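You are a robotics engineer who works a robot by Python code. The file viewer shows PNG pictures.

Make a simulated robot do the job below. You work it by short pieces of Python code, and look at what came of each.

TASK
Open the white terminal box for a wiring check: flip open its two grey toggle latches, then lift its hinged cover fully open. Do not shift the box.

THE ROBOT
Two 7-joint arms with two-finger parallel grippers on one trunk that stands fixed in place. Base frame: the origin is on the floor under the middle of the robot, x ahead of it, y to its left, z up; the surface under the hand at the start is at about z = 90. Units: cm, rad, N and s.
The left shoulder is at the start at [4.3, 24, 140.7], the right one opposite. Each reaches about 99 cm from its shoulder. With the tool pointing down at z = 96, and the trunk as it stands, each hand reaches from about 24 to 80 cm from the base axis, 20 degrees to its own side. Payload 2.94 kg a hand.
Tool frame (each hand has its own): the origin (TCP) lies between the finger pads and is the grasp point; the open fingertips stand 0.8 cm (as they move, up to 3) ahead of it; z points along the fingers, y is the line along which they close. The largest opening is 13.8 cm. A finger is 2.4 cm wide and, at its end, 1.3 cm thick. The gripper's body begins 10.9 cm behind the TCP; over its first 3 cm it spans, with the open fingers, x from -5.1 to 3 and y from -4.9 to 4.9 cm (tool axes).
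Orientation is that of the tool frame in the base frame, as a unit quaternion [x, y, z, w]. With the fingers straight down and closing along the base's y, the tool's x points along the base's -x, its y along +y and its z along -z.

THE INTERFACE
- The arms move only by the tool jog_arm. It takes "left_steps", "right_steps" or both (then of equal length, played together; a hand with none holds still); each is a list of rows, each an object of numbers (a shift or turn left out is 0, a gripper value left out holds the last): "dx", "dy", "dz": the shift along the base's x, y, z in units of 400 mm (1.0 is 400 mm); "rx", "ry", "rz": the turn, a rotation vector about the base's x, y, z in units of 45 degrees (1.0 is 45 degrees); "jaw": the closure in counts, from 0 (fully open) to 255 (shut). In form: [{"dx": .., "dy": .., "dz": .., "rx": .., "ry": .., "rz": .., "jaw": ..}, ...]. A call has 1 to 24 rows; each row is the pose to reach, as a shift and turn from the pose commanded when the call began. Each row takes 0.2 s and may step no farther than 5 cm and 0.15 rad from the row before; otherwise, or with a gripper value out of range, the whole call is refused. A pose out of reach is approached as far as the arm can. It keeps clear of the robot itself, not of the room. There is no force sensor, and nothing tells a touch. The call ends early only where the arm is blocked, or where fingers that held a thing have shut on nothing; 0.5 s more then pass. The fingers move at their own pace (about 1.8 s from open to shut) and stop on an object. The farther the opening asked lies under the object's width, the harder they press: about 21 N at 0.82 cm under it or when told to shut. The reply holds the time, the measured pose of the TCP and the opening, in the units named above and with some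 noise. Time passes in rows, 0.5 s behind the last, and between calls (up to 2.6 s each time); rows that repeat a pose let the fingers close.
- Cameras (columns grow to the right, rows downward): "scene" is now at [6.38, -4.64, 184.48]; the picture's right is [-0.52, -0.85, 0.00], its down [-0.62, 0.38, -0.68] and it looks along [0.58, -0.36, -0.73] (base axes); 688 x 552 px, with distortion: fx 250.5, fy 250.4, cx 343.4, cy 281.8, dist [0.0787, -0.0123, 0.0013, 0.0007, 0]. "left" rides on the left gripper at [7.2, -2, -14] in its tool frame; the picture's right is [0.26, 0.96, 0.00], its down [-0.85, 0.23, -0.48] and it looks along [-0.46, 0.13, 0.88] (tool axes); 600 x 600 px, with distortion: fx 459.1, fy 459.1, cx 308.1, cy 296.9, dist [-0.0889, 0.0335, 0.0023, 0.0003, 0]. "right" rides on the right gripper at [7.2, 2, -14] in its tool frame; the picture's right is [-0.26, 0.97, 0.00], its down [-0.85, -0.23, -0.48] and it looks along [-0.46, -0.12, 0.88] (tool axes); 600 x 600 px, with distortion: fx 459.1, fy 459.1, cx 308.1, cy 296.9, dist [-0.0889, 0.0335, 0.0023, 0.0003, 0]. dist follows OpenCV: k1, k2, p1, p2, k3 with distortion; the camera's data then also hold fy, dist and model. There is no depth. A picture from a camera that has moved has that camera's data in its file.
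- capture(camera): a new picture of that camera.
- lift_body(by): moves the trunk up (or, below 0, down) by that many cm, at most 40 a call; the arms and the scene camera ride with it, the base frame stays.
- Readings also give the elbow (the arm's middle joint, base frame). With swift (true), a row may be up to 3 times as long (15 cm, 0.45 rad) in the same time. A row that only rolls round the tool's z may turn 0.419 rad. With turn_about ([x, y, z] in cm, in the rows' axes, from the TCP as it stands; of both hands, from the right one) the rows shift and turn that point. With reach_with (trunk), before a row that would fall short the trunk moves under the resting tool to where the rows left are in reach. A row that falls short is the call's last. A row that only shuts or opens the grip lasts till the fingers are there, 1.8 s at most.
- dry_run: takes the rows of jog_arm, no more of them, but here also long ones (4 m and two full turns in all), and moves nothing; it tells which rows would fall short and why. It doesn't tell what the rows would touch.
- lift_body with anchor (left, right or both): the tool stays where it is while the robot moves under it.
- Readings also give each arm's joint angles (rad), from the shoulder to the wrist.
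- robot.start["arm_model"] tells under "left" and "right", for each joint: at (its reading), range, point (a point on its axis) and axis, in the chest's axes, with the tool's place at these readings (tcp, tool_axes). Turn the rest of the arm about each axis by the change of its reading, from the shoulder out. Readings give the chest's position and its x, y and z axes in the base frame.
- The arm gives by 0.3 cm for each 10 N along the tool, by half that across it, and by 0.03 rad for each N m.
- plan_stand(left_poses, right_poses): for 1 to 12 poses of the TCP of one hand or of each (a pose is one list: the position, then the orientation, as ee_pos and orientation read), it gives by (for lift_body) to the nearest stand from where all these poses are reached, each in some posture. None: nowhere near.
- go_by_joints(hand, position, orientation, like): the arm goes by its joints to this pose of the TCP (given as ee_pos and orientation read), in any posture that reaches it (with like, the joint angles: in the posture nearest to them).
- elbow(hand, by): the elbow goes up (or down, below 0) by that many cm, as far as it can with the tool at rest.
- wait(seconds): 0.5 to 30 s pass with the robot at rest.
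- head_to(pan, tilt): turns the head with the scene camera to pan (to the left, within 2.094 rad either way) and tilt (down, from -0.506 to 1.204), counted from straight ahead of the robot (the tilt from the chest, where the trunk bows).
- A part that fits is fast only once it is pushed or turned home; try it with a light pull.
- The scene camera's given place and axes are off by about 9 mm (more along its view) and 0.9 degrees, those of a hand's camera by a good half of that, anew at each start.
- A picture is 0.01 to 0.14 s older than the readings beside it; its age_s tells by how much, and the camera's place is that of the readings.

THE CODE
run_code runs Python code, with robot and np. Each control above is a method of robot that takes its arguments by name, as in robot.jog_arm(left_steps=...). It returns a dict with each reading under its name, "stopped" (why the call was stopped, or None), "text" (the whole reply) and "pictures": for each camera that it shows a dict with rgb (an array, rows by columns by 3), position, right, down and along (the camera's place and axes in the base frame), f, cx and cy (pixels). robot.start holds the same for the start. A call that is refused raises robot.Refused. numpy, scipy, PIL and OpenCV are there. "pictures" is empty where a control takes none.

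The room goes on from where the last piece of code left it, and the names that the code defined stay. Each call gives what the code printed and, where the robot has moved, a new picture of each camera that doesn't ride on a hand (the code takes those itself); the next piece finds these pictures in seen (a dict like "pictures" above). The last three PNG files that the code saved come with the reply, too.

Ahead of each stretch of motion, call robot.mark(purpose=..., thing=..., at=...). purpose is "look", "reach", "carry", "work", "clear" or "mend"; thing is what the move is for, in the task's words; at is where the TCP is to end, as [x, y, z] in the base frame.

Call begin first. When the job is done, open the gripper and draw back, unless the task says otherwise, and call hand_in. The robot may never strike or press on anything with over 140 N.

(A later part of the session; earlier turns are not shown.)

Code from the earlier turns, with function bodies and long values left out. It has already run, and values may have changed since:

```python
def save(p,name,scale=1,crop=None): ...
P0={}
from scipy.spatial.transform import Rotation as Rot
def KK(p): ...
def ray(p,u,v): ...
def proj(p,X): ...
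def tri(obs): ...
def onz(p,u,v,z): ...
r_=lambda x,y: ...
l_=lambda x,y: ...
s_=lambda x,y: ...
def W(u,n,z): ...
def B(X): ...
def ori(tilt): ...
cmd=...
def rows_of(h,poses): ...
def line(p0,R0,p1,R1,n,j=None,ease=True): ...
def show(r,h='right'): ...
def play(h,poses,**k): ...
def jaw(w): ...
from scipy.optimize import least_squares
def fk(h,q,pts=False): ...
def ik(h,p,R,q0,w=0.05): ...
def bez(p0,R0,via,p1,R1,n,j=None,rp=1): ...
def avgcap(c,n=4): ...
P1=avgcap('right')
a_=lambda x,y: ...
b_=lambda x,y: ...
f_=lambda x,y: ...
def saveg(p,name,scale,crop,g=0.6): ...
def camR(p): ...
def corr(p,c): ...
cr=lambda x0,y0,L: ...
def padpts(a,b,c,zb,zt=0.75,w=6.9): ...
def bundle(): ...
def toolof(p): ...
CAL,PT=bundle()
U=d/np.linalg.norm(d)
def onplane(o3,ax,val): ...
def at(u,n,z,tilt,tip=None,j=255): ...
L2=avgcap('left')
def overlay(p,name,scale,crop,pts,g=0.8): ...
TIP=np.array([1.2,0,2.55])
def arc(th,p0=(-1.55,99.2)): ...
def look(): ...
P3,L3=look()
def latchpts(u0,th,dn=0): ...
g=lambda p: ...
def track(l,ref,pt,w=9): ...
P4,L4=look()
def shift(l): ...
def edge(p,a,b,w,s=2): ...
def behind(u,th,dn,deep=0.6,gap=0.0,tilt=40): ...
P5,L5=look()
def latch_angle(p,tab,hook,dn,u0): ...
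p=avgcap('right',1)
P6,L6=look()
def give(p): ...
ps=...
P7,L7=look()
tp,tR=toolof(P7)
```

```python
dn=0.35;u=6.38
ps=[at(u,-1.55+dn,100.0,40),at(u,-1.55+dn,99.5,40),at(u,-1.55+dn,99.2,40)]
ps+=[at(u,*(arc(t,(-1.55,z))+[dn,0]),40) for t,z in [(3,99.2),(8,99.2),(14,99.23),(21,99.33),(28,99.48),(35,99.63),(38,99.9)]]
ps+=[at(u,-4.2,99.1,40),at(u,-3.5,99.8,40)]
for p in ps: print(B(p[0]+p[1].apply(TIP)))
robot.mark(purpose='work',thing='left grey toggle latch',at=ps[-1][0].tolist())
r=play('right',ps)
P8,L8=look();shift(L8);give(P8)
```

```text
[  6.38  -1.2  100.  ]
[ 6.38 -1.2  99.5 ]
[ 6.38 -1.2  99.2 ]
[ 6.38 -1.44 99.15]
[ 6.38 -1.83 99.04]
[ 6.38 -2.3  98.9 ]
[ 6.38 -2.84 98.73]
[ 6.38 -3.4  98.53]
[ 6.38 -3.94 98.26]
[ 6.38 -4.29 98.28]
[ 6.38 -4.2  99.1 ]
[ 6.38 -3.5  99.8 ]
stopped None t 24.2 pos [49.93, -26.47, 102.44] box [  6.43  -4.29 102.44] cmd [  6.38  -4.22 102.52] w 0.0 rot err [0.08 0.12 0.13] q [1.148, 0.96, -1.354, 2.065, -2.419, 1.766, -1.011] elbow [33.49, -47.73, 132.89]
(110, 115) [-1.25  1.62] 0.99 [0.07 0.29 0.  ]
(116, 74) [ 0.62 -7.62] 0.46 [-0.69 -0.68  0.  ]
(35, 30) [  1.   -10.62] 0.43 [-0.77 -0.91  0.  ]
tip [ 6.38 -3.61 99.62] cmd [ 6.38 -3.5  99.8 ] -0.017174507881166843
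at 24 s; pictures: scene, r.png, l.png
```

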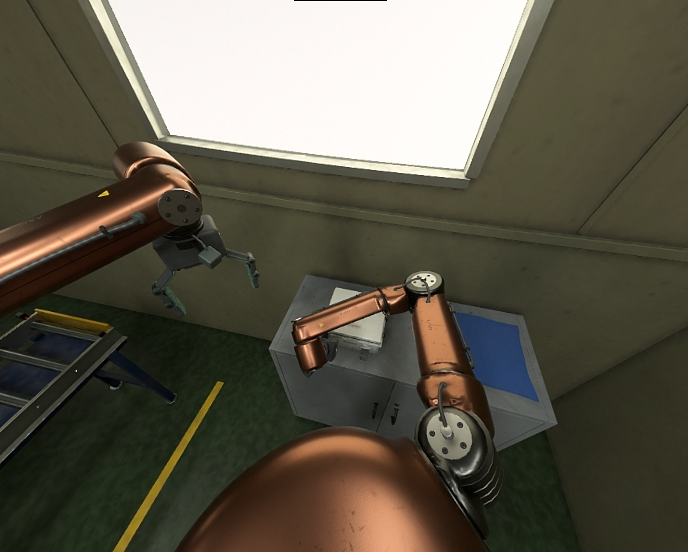

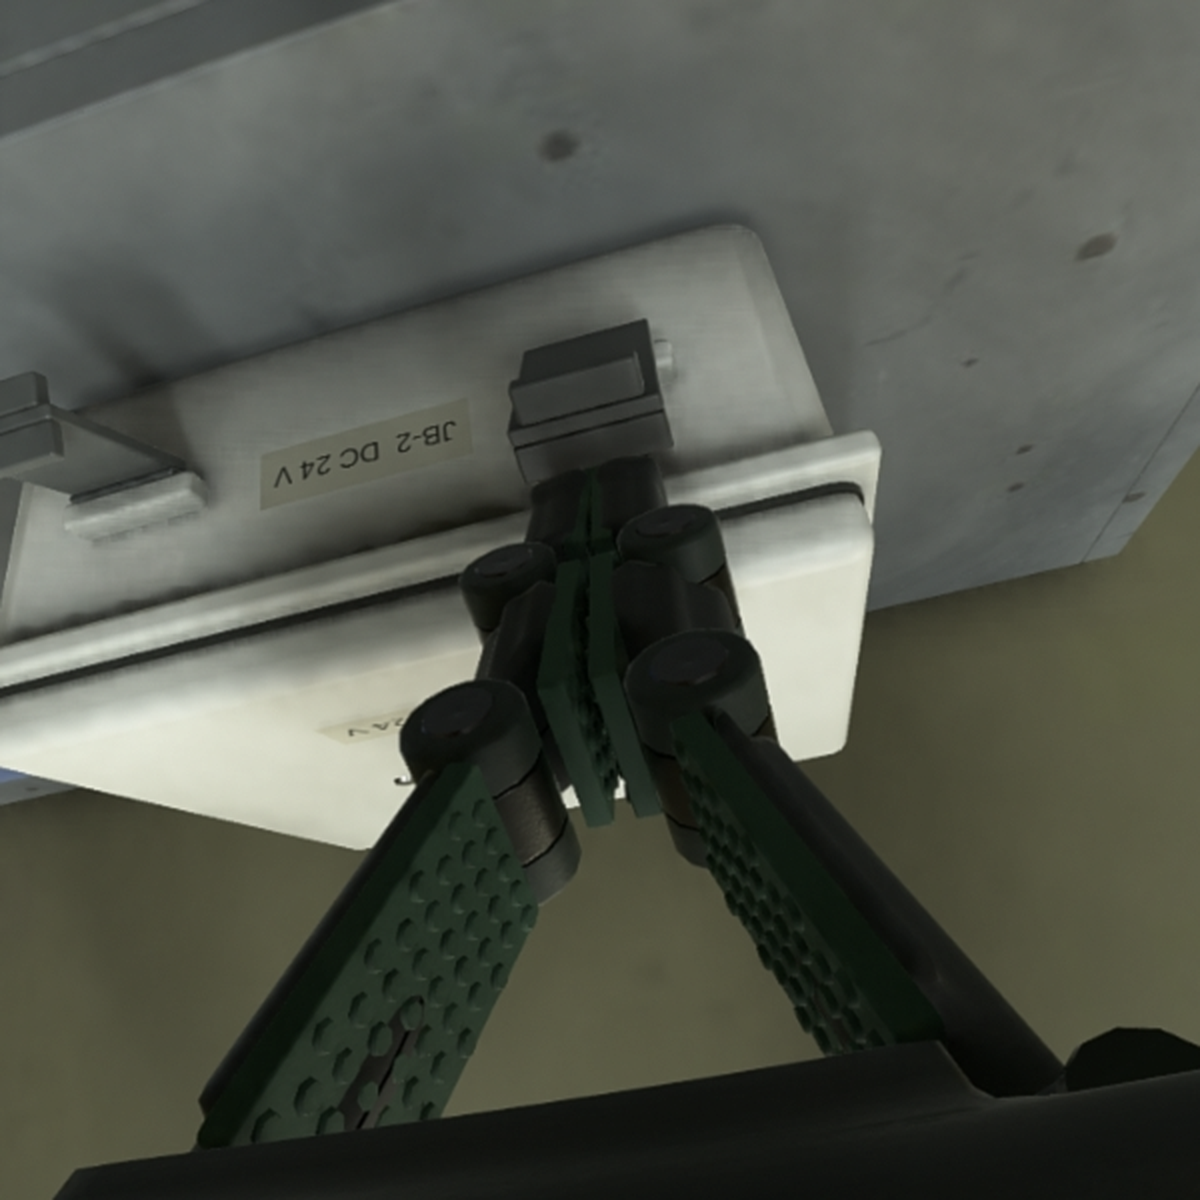

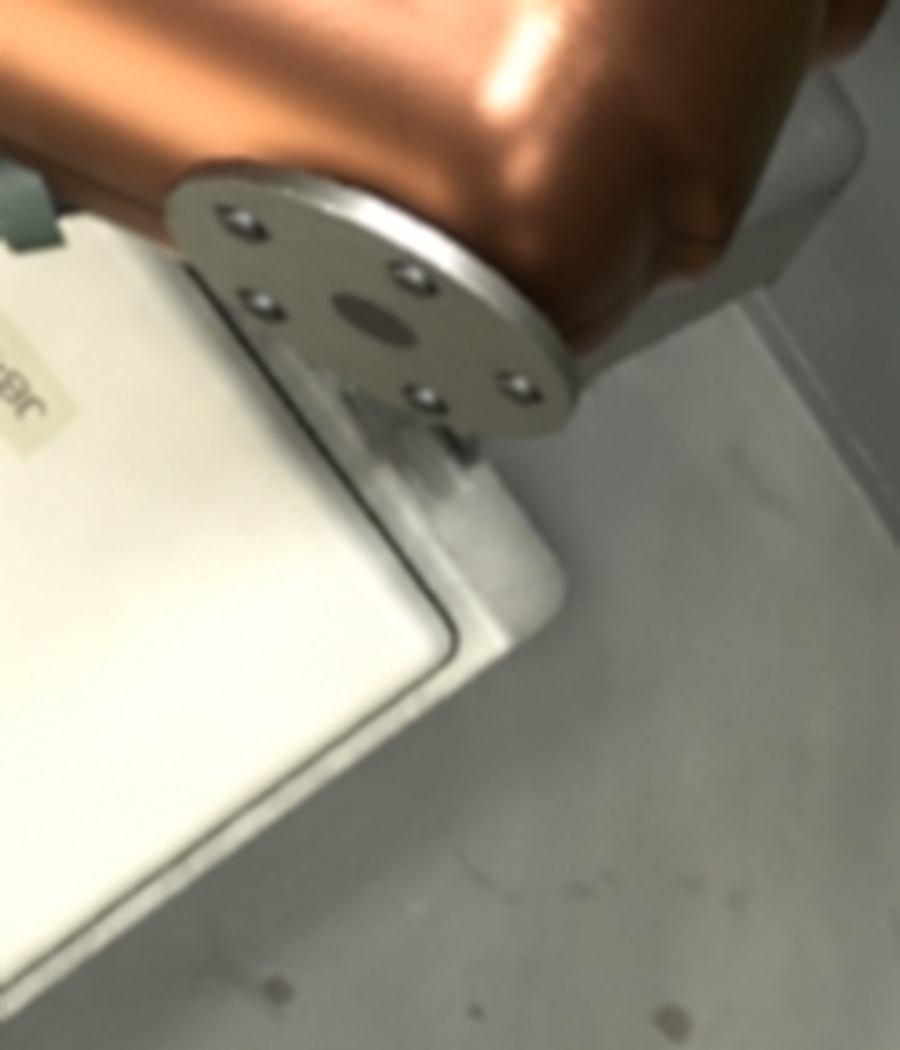

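```python
(th,_),e=latch_angle(P8,(574,366),(599,465),dn,6.4);print(th,e)
assert 28<th<42
ps=[at(u,-2.7,99.75,40),behind(u,th,dn,0.55,0.35)]+[behind(u,t,dn) for t in np.linspace(th+3,72,6)]
robot.mark(purpose='work',thing='left grey toggle latch',at=ps[-1][0].tolist())
r=play('right',ps)
P9,L9=look();shift(L9);give(P9)
```

```text
36.64169503031774 [-0.77  0.7   0.78 -0.87]
stopped None t 26.2 pos [49.39, -25.86, 99.18] box [ 6.48 -5.1  99.18] cmd [ 6.38 -5.3  99.14] w 0.0 rot err [-0.12 -0.19 -0.  ] q [1.108, 0.913, -1.393, 2.039, -2.48, 1.758, -0.974] elbow [33.58, -46.81, 130.74]
(110, 115) [-1.5   1.75] 1.0 [0.07 0.33 0.  ]
(116, 74) [-7.75  0.12] 0.61 [-0.54  0.91  0.  ]
(35, 30) [ 5.38 12.  ] 0.58 [1.31 0.36 0.  ]
tip [ 6.39 -4.39 96.56] cmd [ 6.38 -4.58 96.41] -0.24798279486918207
at 26 s; pictures: scene, r.png, l.png
```

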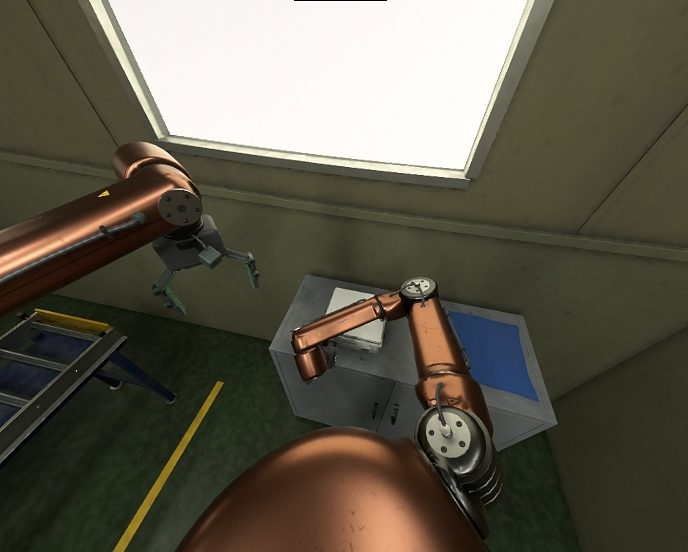

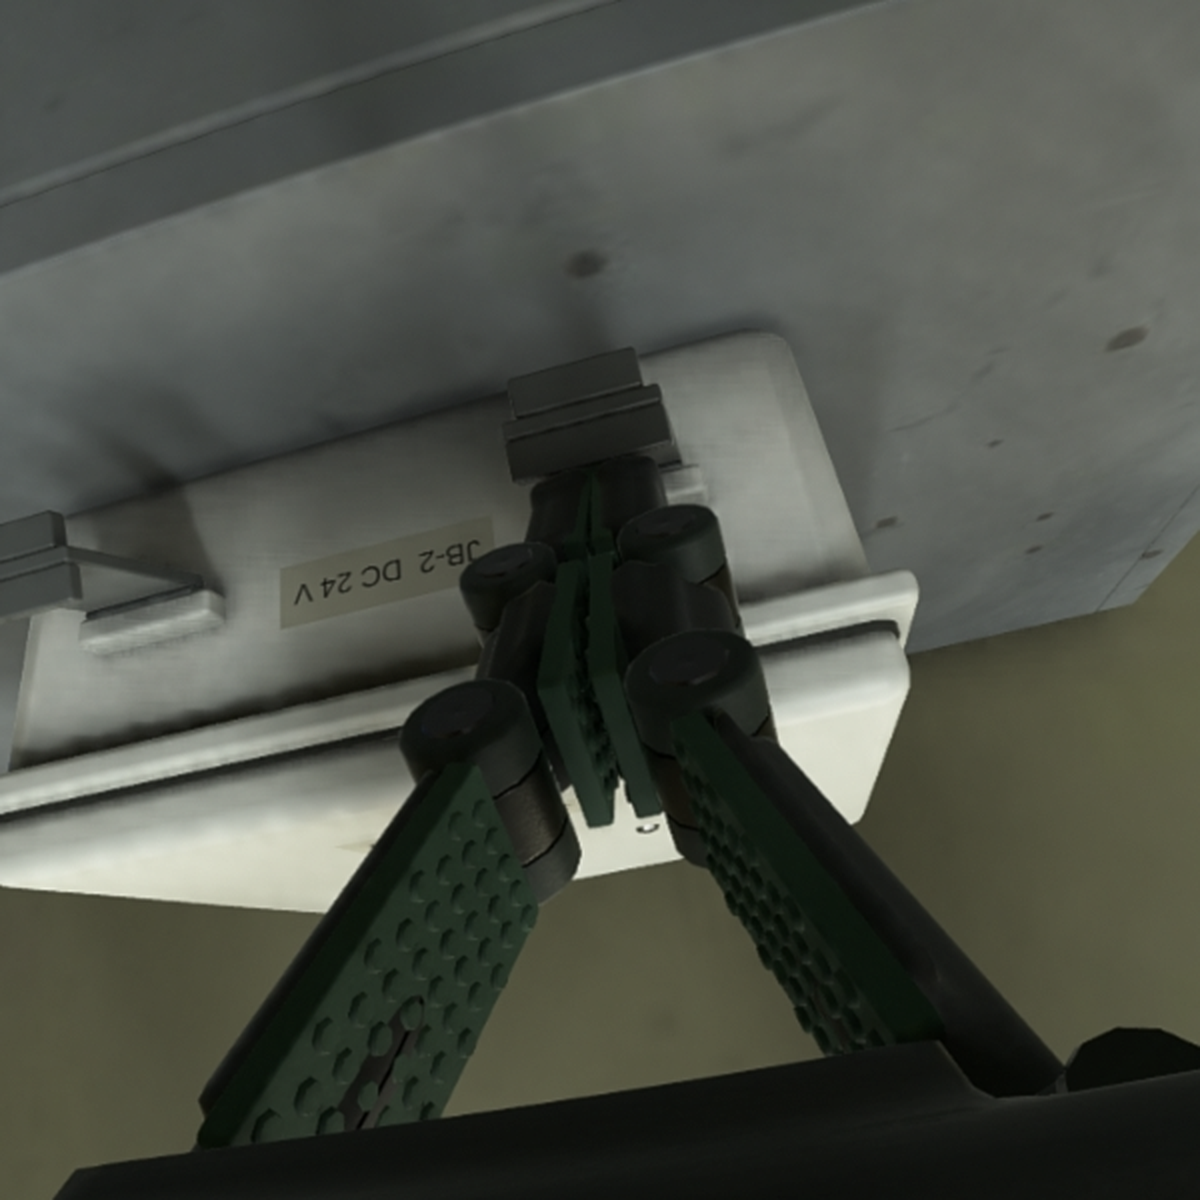

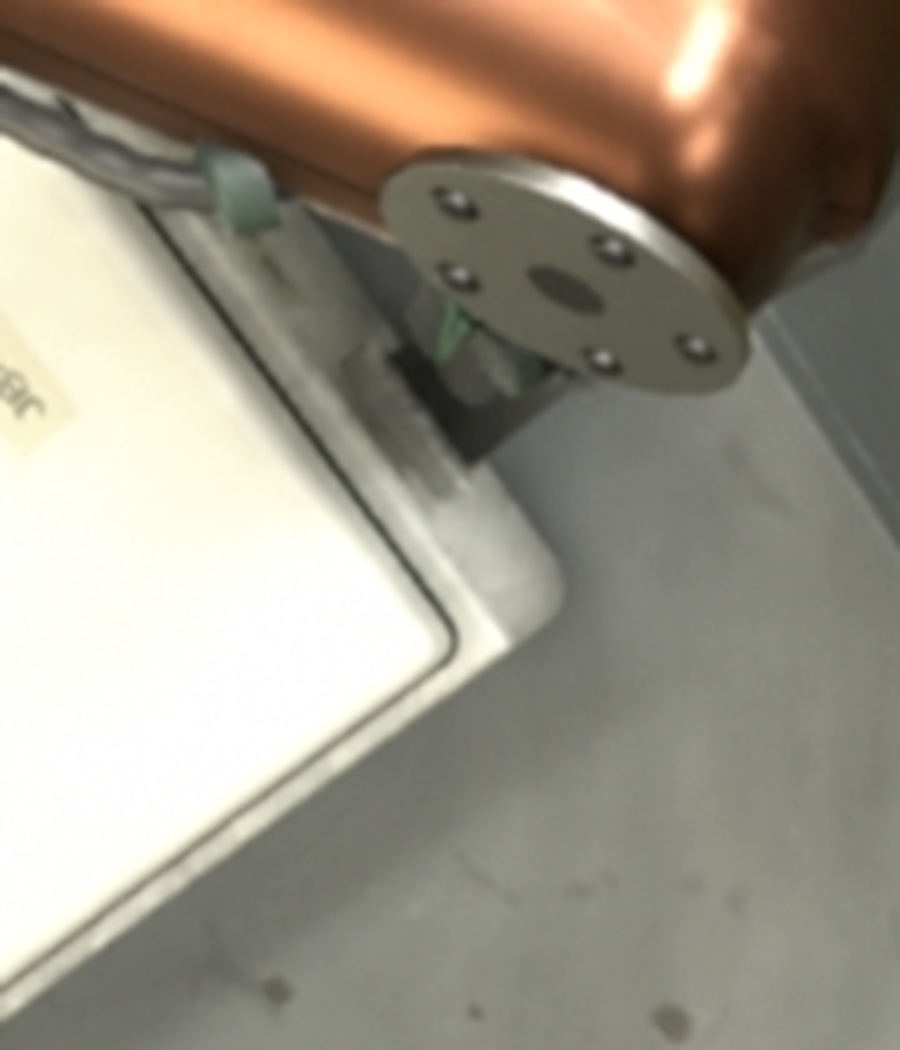

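```python
print(latch_angle(P9,(571,363),(591,459),dn,6.4))
def T(*obs):
    X,e=tri([(corr(p,CAL[p['cam']]),x/s-.5,y/s-.5) for p,x,y,s in obs]);return B(X),e
print('label r low',T((P3,742,405,2),(P4,734,347,2),(P5,758,446,2),(P7,211,372,2),(P8,260,453,2),(P9,279,568,2)))
print('label r top',T((P3,758,465,2),(P4,749,404,2),(P5,775,507,2),(P7,211,426,2),(P8,260,510,2),(P9,280,630,2)))
print('label l low',T((P3,977,347,2),(P4,966,291,2),(P5,996,388,2),(P7,434,307,2),(P8,469,399,2),(P9,492,516,2)))
print('rim corner low',T((P7,863,324,2),(P8,873,431,2),(P9,911,570,2),(L9,513,645,5)))
print('gasket corner',T((P7,845,387,2),(P8,857,487,2),(P9,893,626,2),(L9,455,640,5)))
print('lidBL',T((P7,840,711,2),(P8,843,750,2),(P9,859,822,2),(P3,1140,731,2),(P4,1136,695,2)))
print('lidBR',T((P7,335,817,2),(P8,358,850,2),(P3,632,841,2),(P5,642,862,2)))
import matplotlib;matplotlib.use('Agg');import matplotlib.pyplot as plt
fig,ax=plt.subplots(figsize=(9,9))
def pl(p,x,y,s,c):
    a=onplane((p,x/s-.5,y/s-.5),2,97);b=onplane((p,x/s-.5,y/s-.5),2,102);ax.plot([a[1],b[1]],[a[2],b[2]],c,lw=.7)
for p,x,y in [(P7,750,349),(P8,750,462),(P9,800,597),(P3,900,513),(P4,900,445),(P5,900,567)]: pl(p,x,y,2,'b')
for p,x,y in [(P7,750,403),(P8,750,506),(P9,800,640),(P3,900,559),(P4,900,494),(P5,900,611)]: pl(p,x,y,2,'k')
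pl(L5,405,547,5,'k');pl(L5,455,548,5,'b')
ax.set_xlim(-2,3);ax.set_ylim(97,102);ax.grid();ax.set_aspect(1);fig.savefig('a.png')
saveg(P9,'b.png',10,(380,260,480,360),0.9)
```

```text
(array([73.11,  6.49]), array([-0.52, -1.4 ,  0.43,  1.14]))
label r low (array([-3.17,  0.86, 93.98]), [0.02, 0.05, 0.04, 0.06, 0.09, 0.05])
label r top (array([-3.17,  0.86, 95.74]), [0.04, 0.03, 0.05, 0.04, 0.07, 0.08])
label l low (array([ 2.87,  1.02, 93.93]), [0.04, 0.04, 0.06, 0.05, 0.04, 0.09])
rim corner low (array([12.32, -0.07, 98.4 ]), [0.02, 0.05, 0.04, 0.05])
gasket corner (array([11.69,  0.61, 99.35]), [0.03, 0.06, 0.03, 0.05])
lidBL (array([ 11.6 ,  23.19, 100.99]), [0.14, 0.06, 0.14, 0.06, 0.05])
lidBR (array([-11.36,  22.53, 101.12]), [0.07, 0.09, 0.03, 0.02])
Traceback (most recent call last):
  File "code29", line 11, in <module>
    import matplotlib;matplotlib.use('Agg');import matplotlib.pyplot as plt
    ^^^^^^^^^^^^^^^^^
ModuleNotFoundError: No module named 'matplotlib'
at 26 s; pictures: none, as the robot has not moved
```

```python
for p,x,y in [(P7,750,349),(P8,750,462),(P9,800,597),(P3,900,513),(P4,900,445),(P5,900,567)]: print('rim low',[onplane((p,x/2-.5,y/2-.5),1,n) for n in [-0.4,-0.1]])
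for p,x,y in [(P7,750,403),(P8,750,506),(P9,800,640),(P3,900,559),(P4,900,494),(P5,900,611)]: print('gasket',[onplane((p,x/2-.5,y/2-.5),1,n) for n in [0.4,0.7]])
saveg(P9,'b.png',10,(380,260,480,360),0.9);saveg(L2,'a.png',14,(50,75,125,150),1.6)
saveg(P0['right'],'c.png',12,(335,310,415,400),0.7)
```

```text
rim low [array([ 9.94, -0.4 , 98.57]), array([ 9.97, -0.1 , 98.35])]
rim low [array([ 9.45, -0.4 , 98.56]), array([ 9.47, -0.1 , 98.4 ])]
rim low [array([ 9.8 , -0.4 , 98.59]), array([ 9.82, -0.1 , 98.48])]
rim low [array([-0.57, -0.4 , 98.43]), array([-0.51, -0.1 , 98.3 ])]
rim low [array([-0.31, -0.4 , 98.53]), array([-0.24, -0.1 , 98.37])]
rim low [array([-0.99, -0.4 , 98.37]), array([-0.93, -0.1 , 98.27])]
gasket [array([ 9.71,  0.4 , 99.32]), array([ 9.73,  0.7 , 99.13])]
gasket [array([ 9.24,  0.4 , 99.23]), array([ 9.26,  0.7 , 99.08])]
gasket [array([ 9.62,  0.4 , 99.29]), array([ 9.64,  0.7 , 99.2 ])]
gasket [array([-0.72,  0.4 , 99.17]), array([-0.66,  0.7 , 99.06])]
gasket [array([-0.47,  0.4 , 99.31]), array([-0.41,  0.7 , 99.18])]
gasket [array([-1.13,  0.4 , 99.1 ]), array([-1.07,  0.7 , 99.01])]
at 26 s; pictures: b.png, a.png, c.png
```

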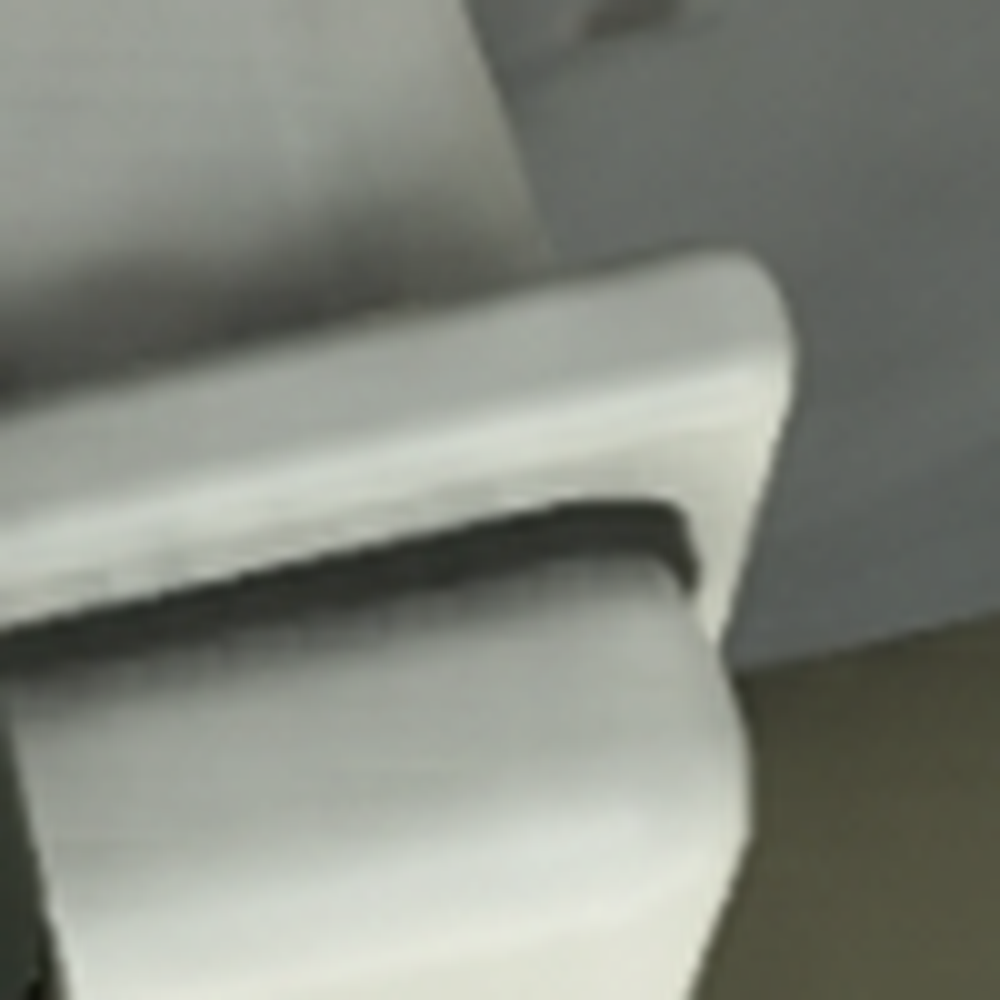

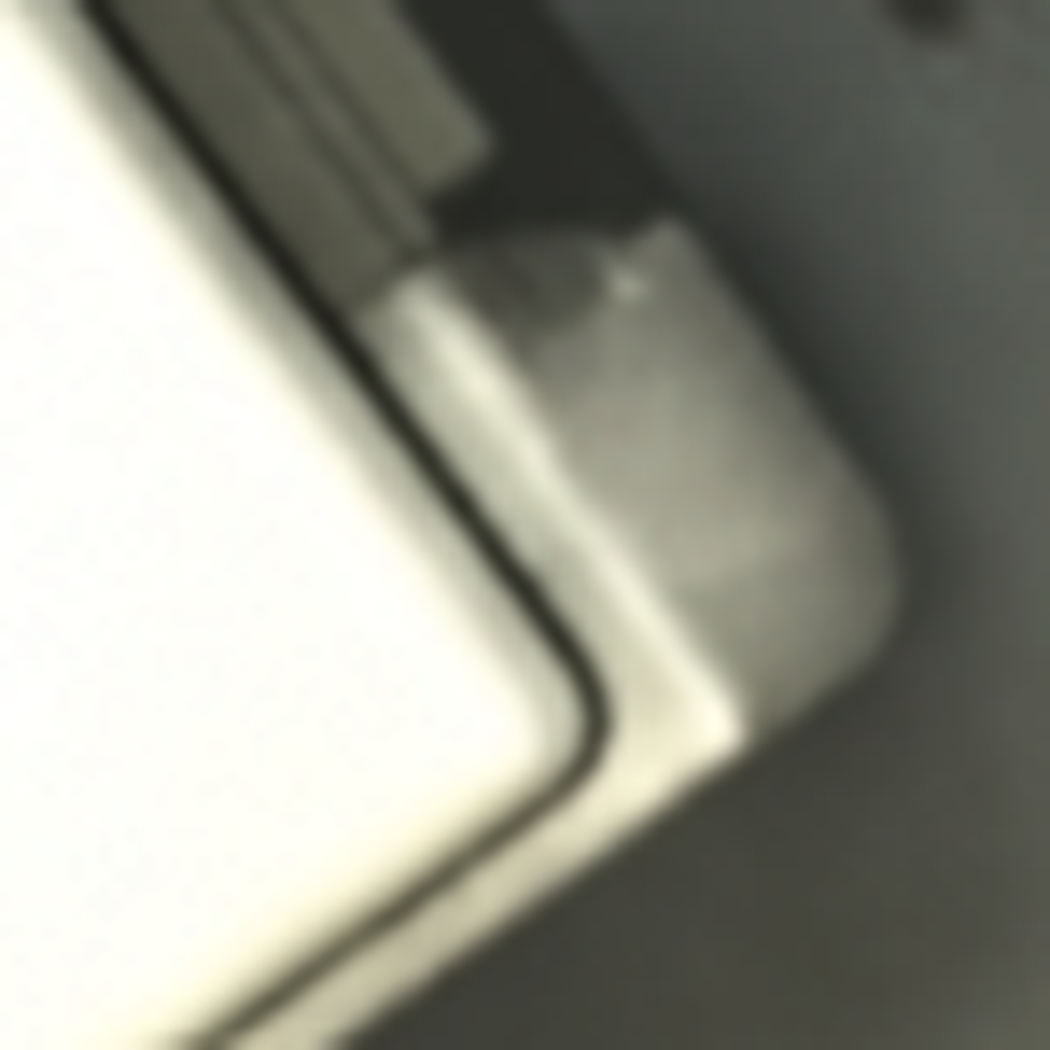

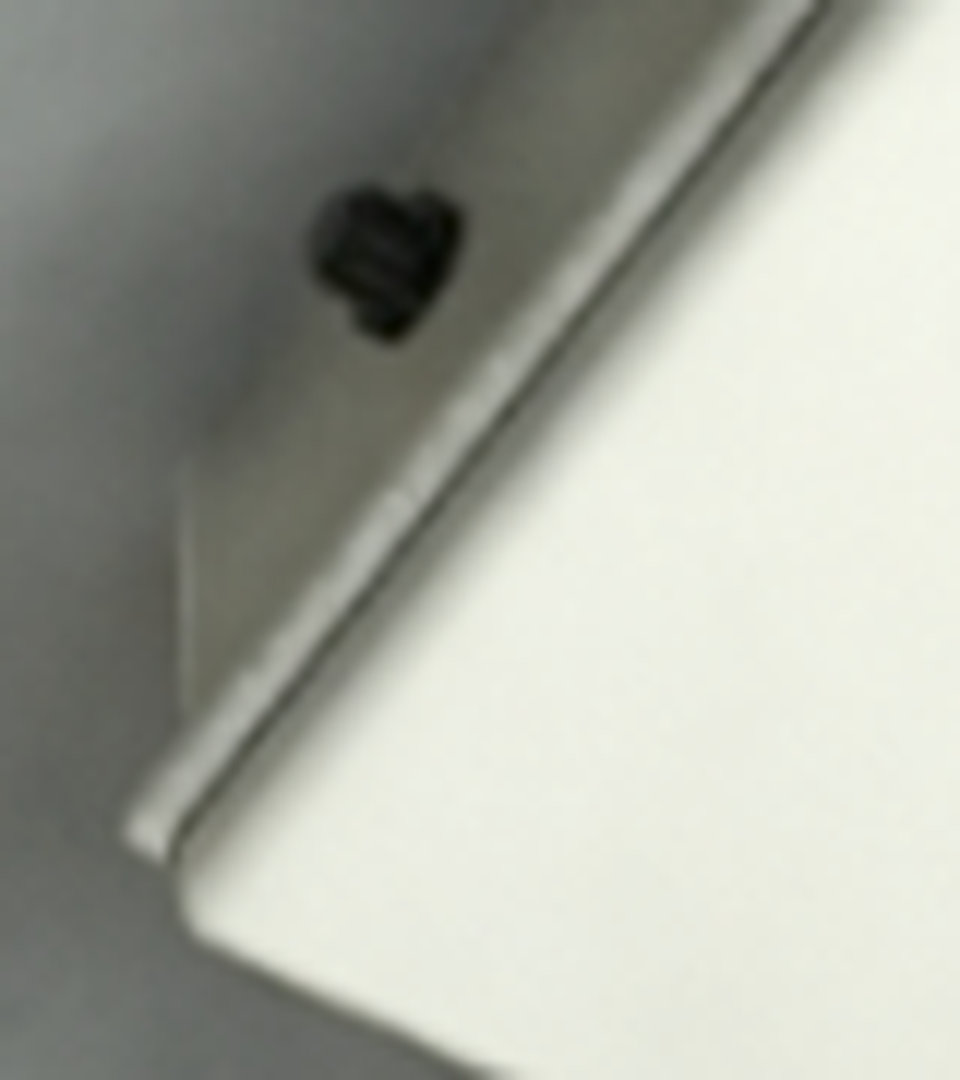

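```python
print('wall foot',[onplane((P0['left'],x/1.5,y/1.5),2,0) for x,y in [(300,372),(500,638),(688,895)]])
def orf(T,s): return ori(T)*Rot.from_rotvec([0,0,s*np.pi/2])
H=np.array([23.0,98.4]);RL=23.3;WF=4.4;ZT=2.95
def fork_tip(n,z,T,s,u=0,w=WF):
    t=np.radians(T);c=np.array([n,z])-ZT*np.array([np.sin(t),-np.cos(t)])+w/2*np.array([np.cos(t),np.sin(t)])
    return (W(u,*c),orf(T,s),jaw(w))
def fork(phi,T,d,s,w=WF,off=0):
    f=np.radians(phi);er=np.array([-np.cos(f),np.sin(f)]);et=np.array([np.sin(f),np.cos(f)]);al=np.radians(T-90+phi)
    tip=H+(RL-d)*er+(min(0,d*np.tan(al))+off)*et
    return fork_tip(*tip,T,s,w=w)
Tof=lambda f:np.interp(f,[0,20,45,90,120],[62,60,48,14,-12])
dof=lambda f:np.interp(f,[0,4,25,50,80],[0.8,0.8,1.4,2.3,3.4])
for s in [1,-1]:
    q=np.array(r['right_joint angles']);print(s,'tool x',orf(62,s).apply([1,0,0])@U)
    for f in [0,10,25,45,65,90,105,120]:
        p,R,_=fork(f,Tof(f),dof(f),s);q,e,m=ik('right',p,R,q);print(f,B(p),q,round(e,2),round(m,2))
    a=fork_tip(-2,97.6,62,s)
    ps=[at(6.4,-4.8,99,40),a]+[fork(f,Tof(f),dof(f),s) for f in range(0,125,8)]
    print(robot.dry_run(right_steps=rows_of('right',ps))['text'])
```

```text
wall foot [array([53.16, 40.54,  0.  ]), array([153.89,  39.47,   0.  ]), array([321.1 ,  40.62,   0.  ])]
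1 tool x 1.0000000000000002
0 [  0.    -1.07 101.3 ] [ 1.08  0.95 -1.57  2.17 -2.86  2.01  0.7 ] 0.0 0.0
10 [ -0.    -0.56 105.3 ] [ 1.15  1.01 -1.53  2.24 -2.76  2.01  0.67] 0.0 0.0
25 [  0.     1.76 110.93] [ 1.24  1.15 -1.44  2.27 -2.6   1.92  0.57] 0.0 0.09
45 [  0.     7.3  116.99] [ 1.32  1.36 -1.31  2.15 -2.31  1.66  0.31] 0.0 0.34
65 [  0.    14.6  120.61] [ 1.33  1.45 -1.21  1.78 -1.97  1.47 -0.12] 0.0 0.54
90 [  0.    24.42 121.69] [ 1.33  1.28 -1.13  1.1  -1.69  1.53 -0.68] 0.0 0.48
105 [ -0.    30.3  120.61] [ 1.48  0.89 -1.13  0.11 -1.71  1.65 -1.26] 0.0 0.07
120 [  0.    35.72 118.06] [ 1.38  0.86  0.14  0.12 -2.86  1.72 -1.34] 7.77 0.0
right hand would fall short: row 17, 18 (row 17: the arm is stretched; short by 2.7 cm and 0.105 rad; no clear posture reaches the last pose from here; with reach_with the robot looks for a place from which the rows are in reach)
-1 tool x -1.0000000000000002
0 [  0.    -1.07 101.3 ] [ 1.47  0.78 -2.06  2.11 -2.55  1.84 -2.03] 0.0 0.17
10 [ -0.    -0.56 105.3 ] [ 1.56  0.85 -2.04  2.18 -2.49  1.82 -2.08] 0.0 0.19
25 [  0.     1.76 110.93] [ 1.7   1.02 -2.01  2.23 -2.4   1.7  -2.23] 0.0 0.28
45 [  0.     7.3  116.99] [ 1.84  1.3  -1.96  2.13 -2.2   1.43 -2.62] 0.0 0.38
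65 [  0.    14.6  120.61] [ 2.29  1.21 -2.57  1.79 -1.68  0.9  -3.  ] 1.48 0.0
90 [  0.    24.42 121.69] [ 2.19  1.2  -2.57  1.63 -1.6   0.8  -3.  ] 13.25 0.0
105 [ -0.    30.3  120.61] [ 2.04  1.24 -2.43  1.52 -1.57  0.81 -3.  ] 20.72 0.0
120 [  0.    35.72 118.06] [ 1.78  1.29 -2.09  1.4  -1.57  0.94 -3.  ] 27.74 0.0
right hand would fall short: row 11, 12, 13, 14, 15, 16, 17, 18 (row 11: joint 3, 7 at its end (1 is at the shoulder); short by 0.8 cm and 0.035 rad; no clear posture reaches the last pose from here; with reach_with the robot looks for a place from which the rows are in reach)
at 26 s; pictures: scene
```

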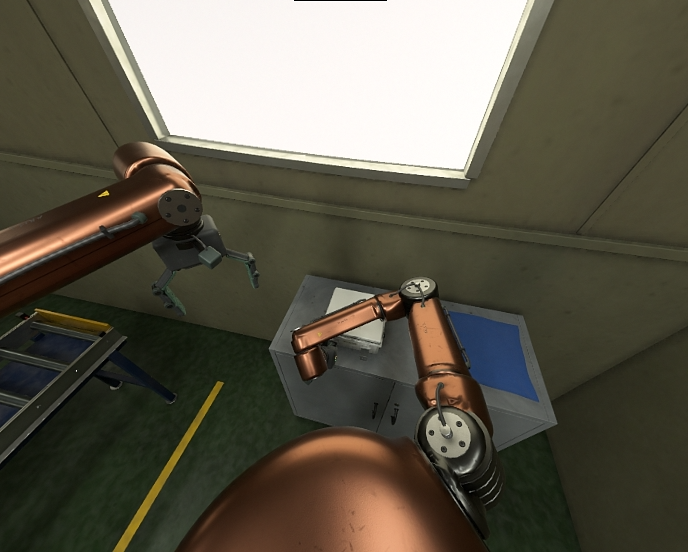

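```python
WF=4.8
Tof=lambda f:np.interp(f,[0,20,45,90,105,120],[60,59,50,26,17,7])
dof=lambda f:np.interp(f,[0,4,25,50,85],[0.8,0.8,1.4,2.4,4.3])
a=fork_tip(-2,97.5,60,1,w=WF)
p0,R0=cmd['right'];c1=W(6.4,-6.5,105);c2=W(-1,-6.5,104);rv=(a[1]*R0.inv()).as_rotvec()
ss=np.linspace(0,1,15)[1:];rr=np.r_[0.01,0.06,np.linspace(0.145,0.97,11),1]
ps=[((1-s)**3*p0+3*s*(1-s)**2*c1+3*s*s*(1-s)*c2+s**3*a[0],Rot.from_rotvec(rv*k)*R0,255 if s<0.2 else jaw(WF)) for s,k in zip(ss,rr)]
for p in ps: print(B(p[0]),B(p[0]+p[1].apply([0,-3.7,3])),B(p[0]+p[1].apply([0,3.7,3])))
print(np.linalg.norm(rv)*np.diff(rr).max())
t=robot.dry_run(right_steps=rows_of('right',ps+[fork(f,Tof(f),dof(f),1,WF) for f in [0,15,30,50,70,90,100,110,115,120]]))['text'];print(t)
```

```text
[  6.28  -5.53 100.29] [ 2.59 -3.64 97.95] [ 9.98 -3.56 98.04]
[  5.98  -5.73 101.24] [ 2.34 -3.99 98.71] [ 9.71 -3.54 99.25]
[  5.53  -5.88 102.01] [ 2.03 -4.39 99.15] [  9.23  -3.33 100.45]
[  4.95  -5.99 102.6 ] [ 1.63 -4.71 99.42] [  8.56  -3.1  101.47]
[  4.28  -6.04 103.02] [ 1.2  -4.95 99.55] [  7.73  -2.83 102.31]
[  3.56  -6.03 103.28] [ 0.76 -5.1  99.54] [  6.78  -2.53 102.98]
[  2.82  -5.96 103.4 ] [ 0.33 -5.17 99.42] [  5.75  -2.2  103.49]
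[  2.1   -5.82 103.38] [-0.05 -5.13 99.19] [  4.67  -1.84 103.83]
[  1.42  -5.61 103.24] [-0.35 -4.99 98.86] [  3.6   -1.44 104.02]
[  0.83  -5.33 102.99] [-0.55 -4.74 98.47] [  2.56  -1.02 104.06]
[  0.36  -4.96 102.63] [-0.62 -4.37 98.01] [  1.6   -0.56 103.95]
[  0.04  -4.52 102.18] [-0.52 -3.88 97.5 ] [  0.77  -0.06 103.7 ]
[ -0.09  -3.98 101.65] [-0.24 -3.27 96.95] [  0.11   0.48 103.32]
[  0.    -3.35 101.05] [ 0.   -2.61 96.35] [  0.     1.09 102.76]
0.13608113996196763
right hand would fall short: row 24 (row 24: joint 4 at its end (1 is at the shoulder); short by 0.8 cm and 0.017 rad; another posture of the arm reaches the last pose; with reach_with the robot looks for a place from which the rows are in reach)
at 26 s; pictures: scene
```

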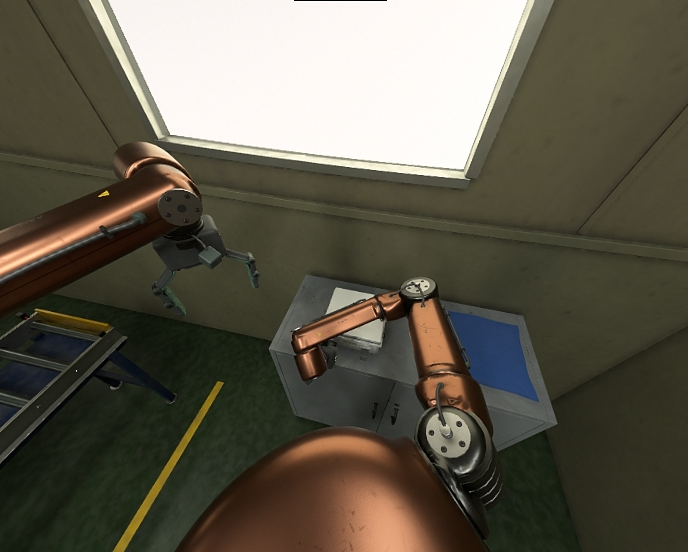

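```python
robot.mark(purpose='reach',thing='hinged cover',at=ps[-1][0].tolist())
r=play('right',ps)
P10,L10=look();shift(L10)
tp,tR=toolof(P10);w=r['right_grip_width']
pts=[tp+tR.apply([sx*1.2,sy*w/2,ZT]) for sx in (1,-1) for sy in (1,-1)]
print([B(p) for p in pts])
overlay(P10,'a.png',4,(170,130,450,380),pts+[W(uu,-0.3,zz) for uu in (-8,-4,0,4) for zz in (98.4,99.15)])
```

```text
stopped None t 29.6 pos [46.23, -31.54, 100.98] box [  0.23  -3.33 100.98] cmd [  0.    -3.35 101.05] w 4.79 rot err [-0.07  0.15 -0.1 ] q [1.354, 0.824, -1.89, 2.147, -2.601, 1.923, 1.004] elbow [37.36, -41.97, 135.99]
(110, 115) [-1.88  1.5 ] 1.0 [0.02 0.36 0.  ]
(116, 74) [ 0.38 -1.  ] 0.59 [-0.07 -0.12  0.  ]
(35, 30) [ 5.88 12.  ] 0.91 [1.34 0.31 0.  ]
[array([  1.33,   0.26, 101.52]), array([ 1.32, -2.14, 97.38]), array([ -1.07,   0.25, 101.53]), array([-1.08, -2.14, 97.39])]
at 30 s; pictures: scene, r.png, l.png, a.png
```

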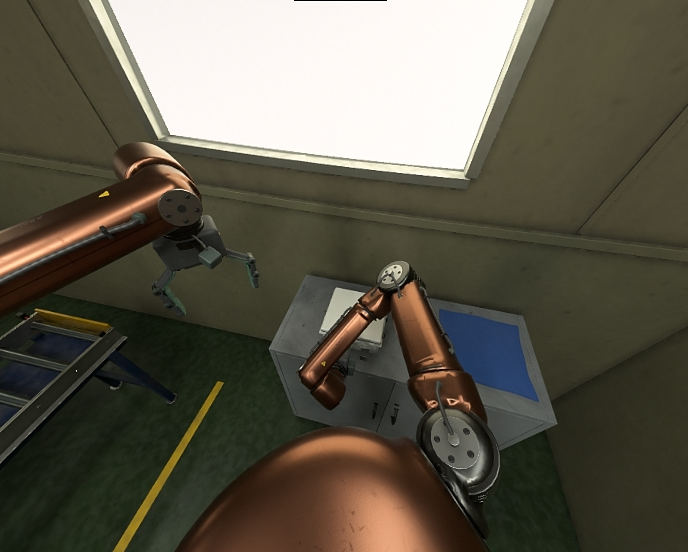

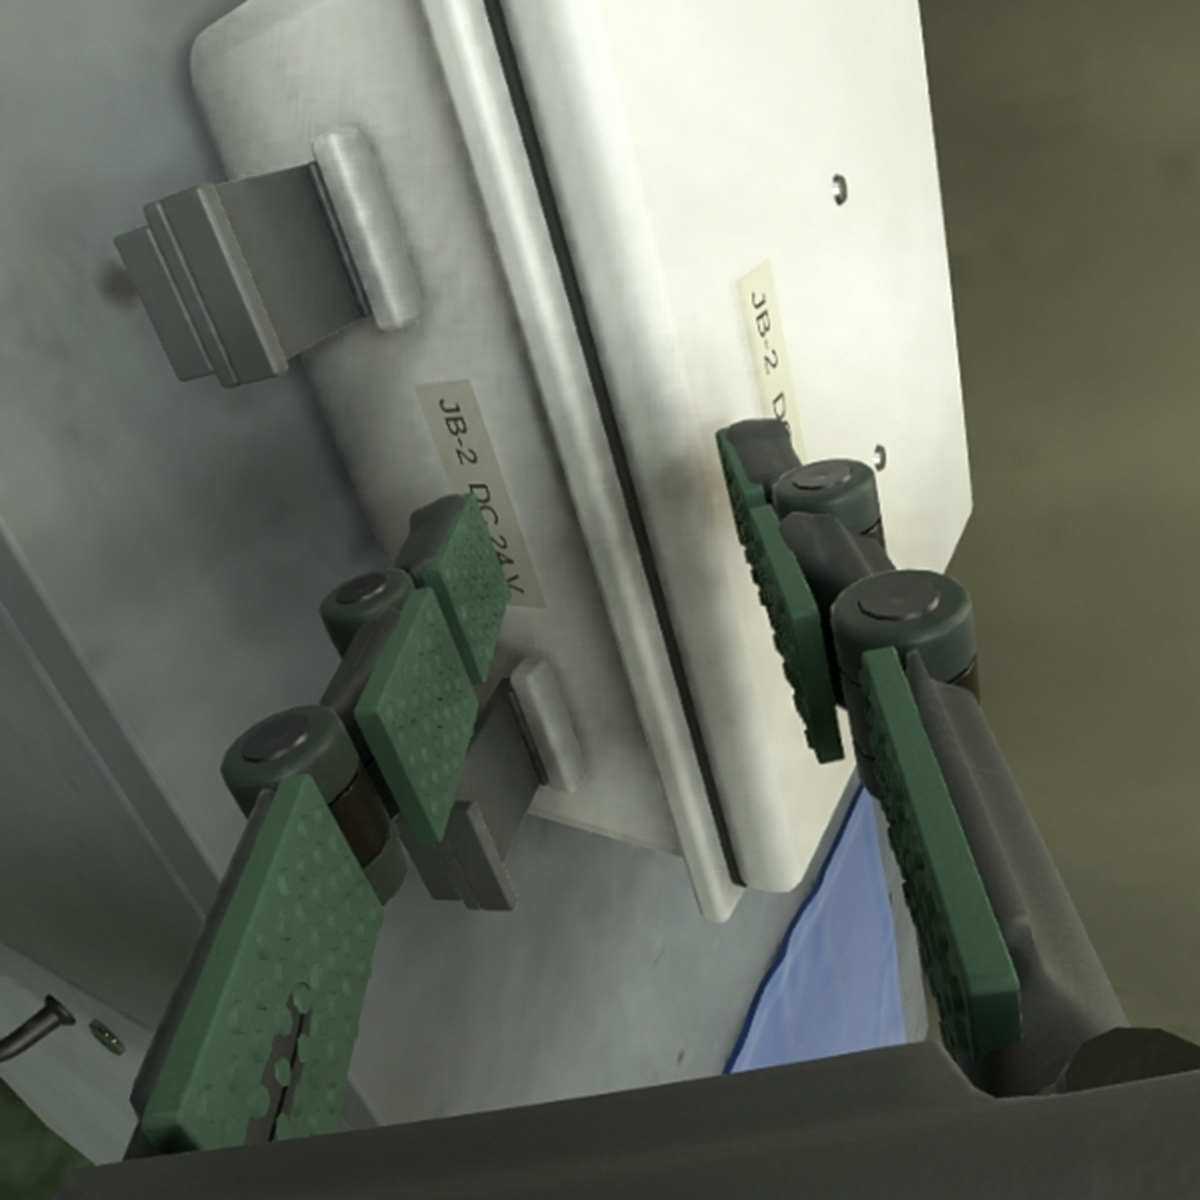

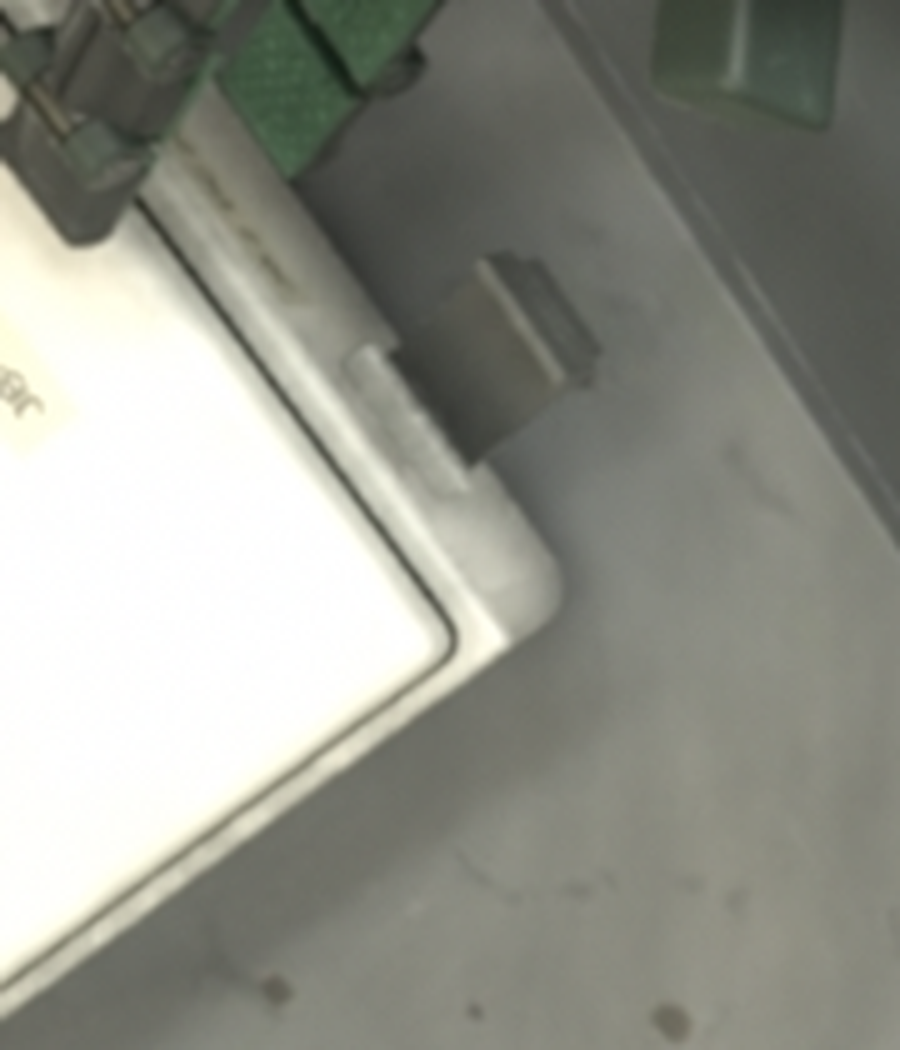

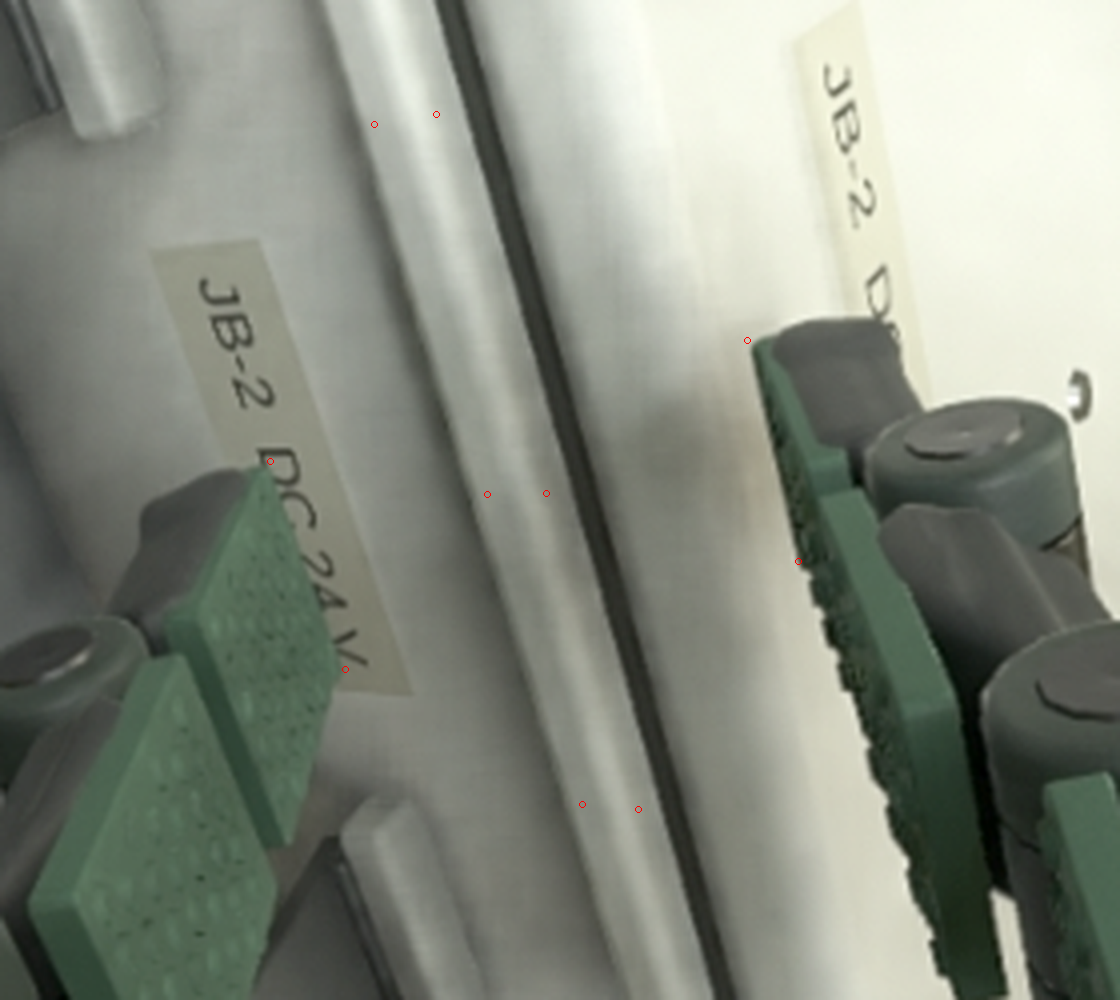

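```python
tipL=onplane((L10,291/5-.5,180/5-.5),2,97.4);print('tip seen from left cam',tipL)
assert abs(tipL[1]+2.14)<0.3
H=np.array([23.0,98.3])
ps=[fork_tip(n,z,60,1,w=WF) for n,z in [(-1.0,97.42),(-0.1,97.4),(0.4,97.45),(0.52,97.6)]]
ps+=[fork(f,Tof(f),dof(f),1,WF) for f in [0.3,1.5,3.2,5.5,8]]
robot.mark(purpose='work',thing='hinged cover',at=ps[-1][0].tolist())
r=play('right',ps)
P11,L11=look();shift(L11);give(P11)
```

```text
tip seen from left cam [ 1.48 -2.04 97.4 ]
stopped None t 31.9 pos [47.97, -33.79, 104.44] box [ -0.14  -0.51 104.44] cmd [  0.    -0.55 104.61] w 4.86 rot err [-0.01  0.12 -0.16] q [1.571, 0.848, -2.059, 2.161, -2.473, 1.772, 1.073] elbow [37.81, -40.84, 143.2]
(110, 115) [-2.    1.88] 0.99 [0.04 0.41 0.  ]
(116, 74) [ 0.  -0.5] 0.56 [-0.05 -0.04  0.  ]
(35, 30) [-11.38  -9.88] 0.62 [-1.5   0.43  0.  ]
tip [  1.2    1.54 103.07] cmd [  1.2    1.65 103.31] 0.1260600235814465
at 32 s; pictures: scene, r.png, l.png
```

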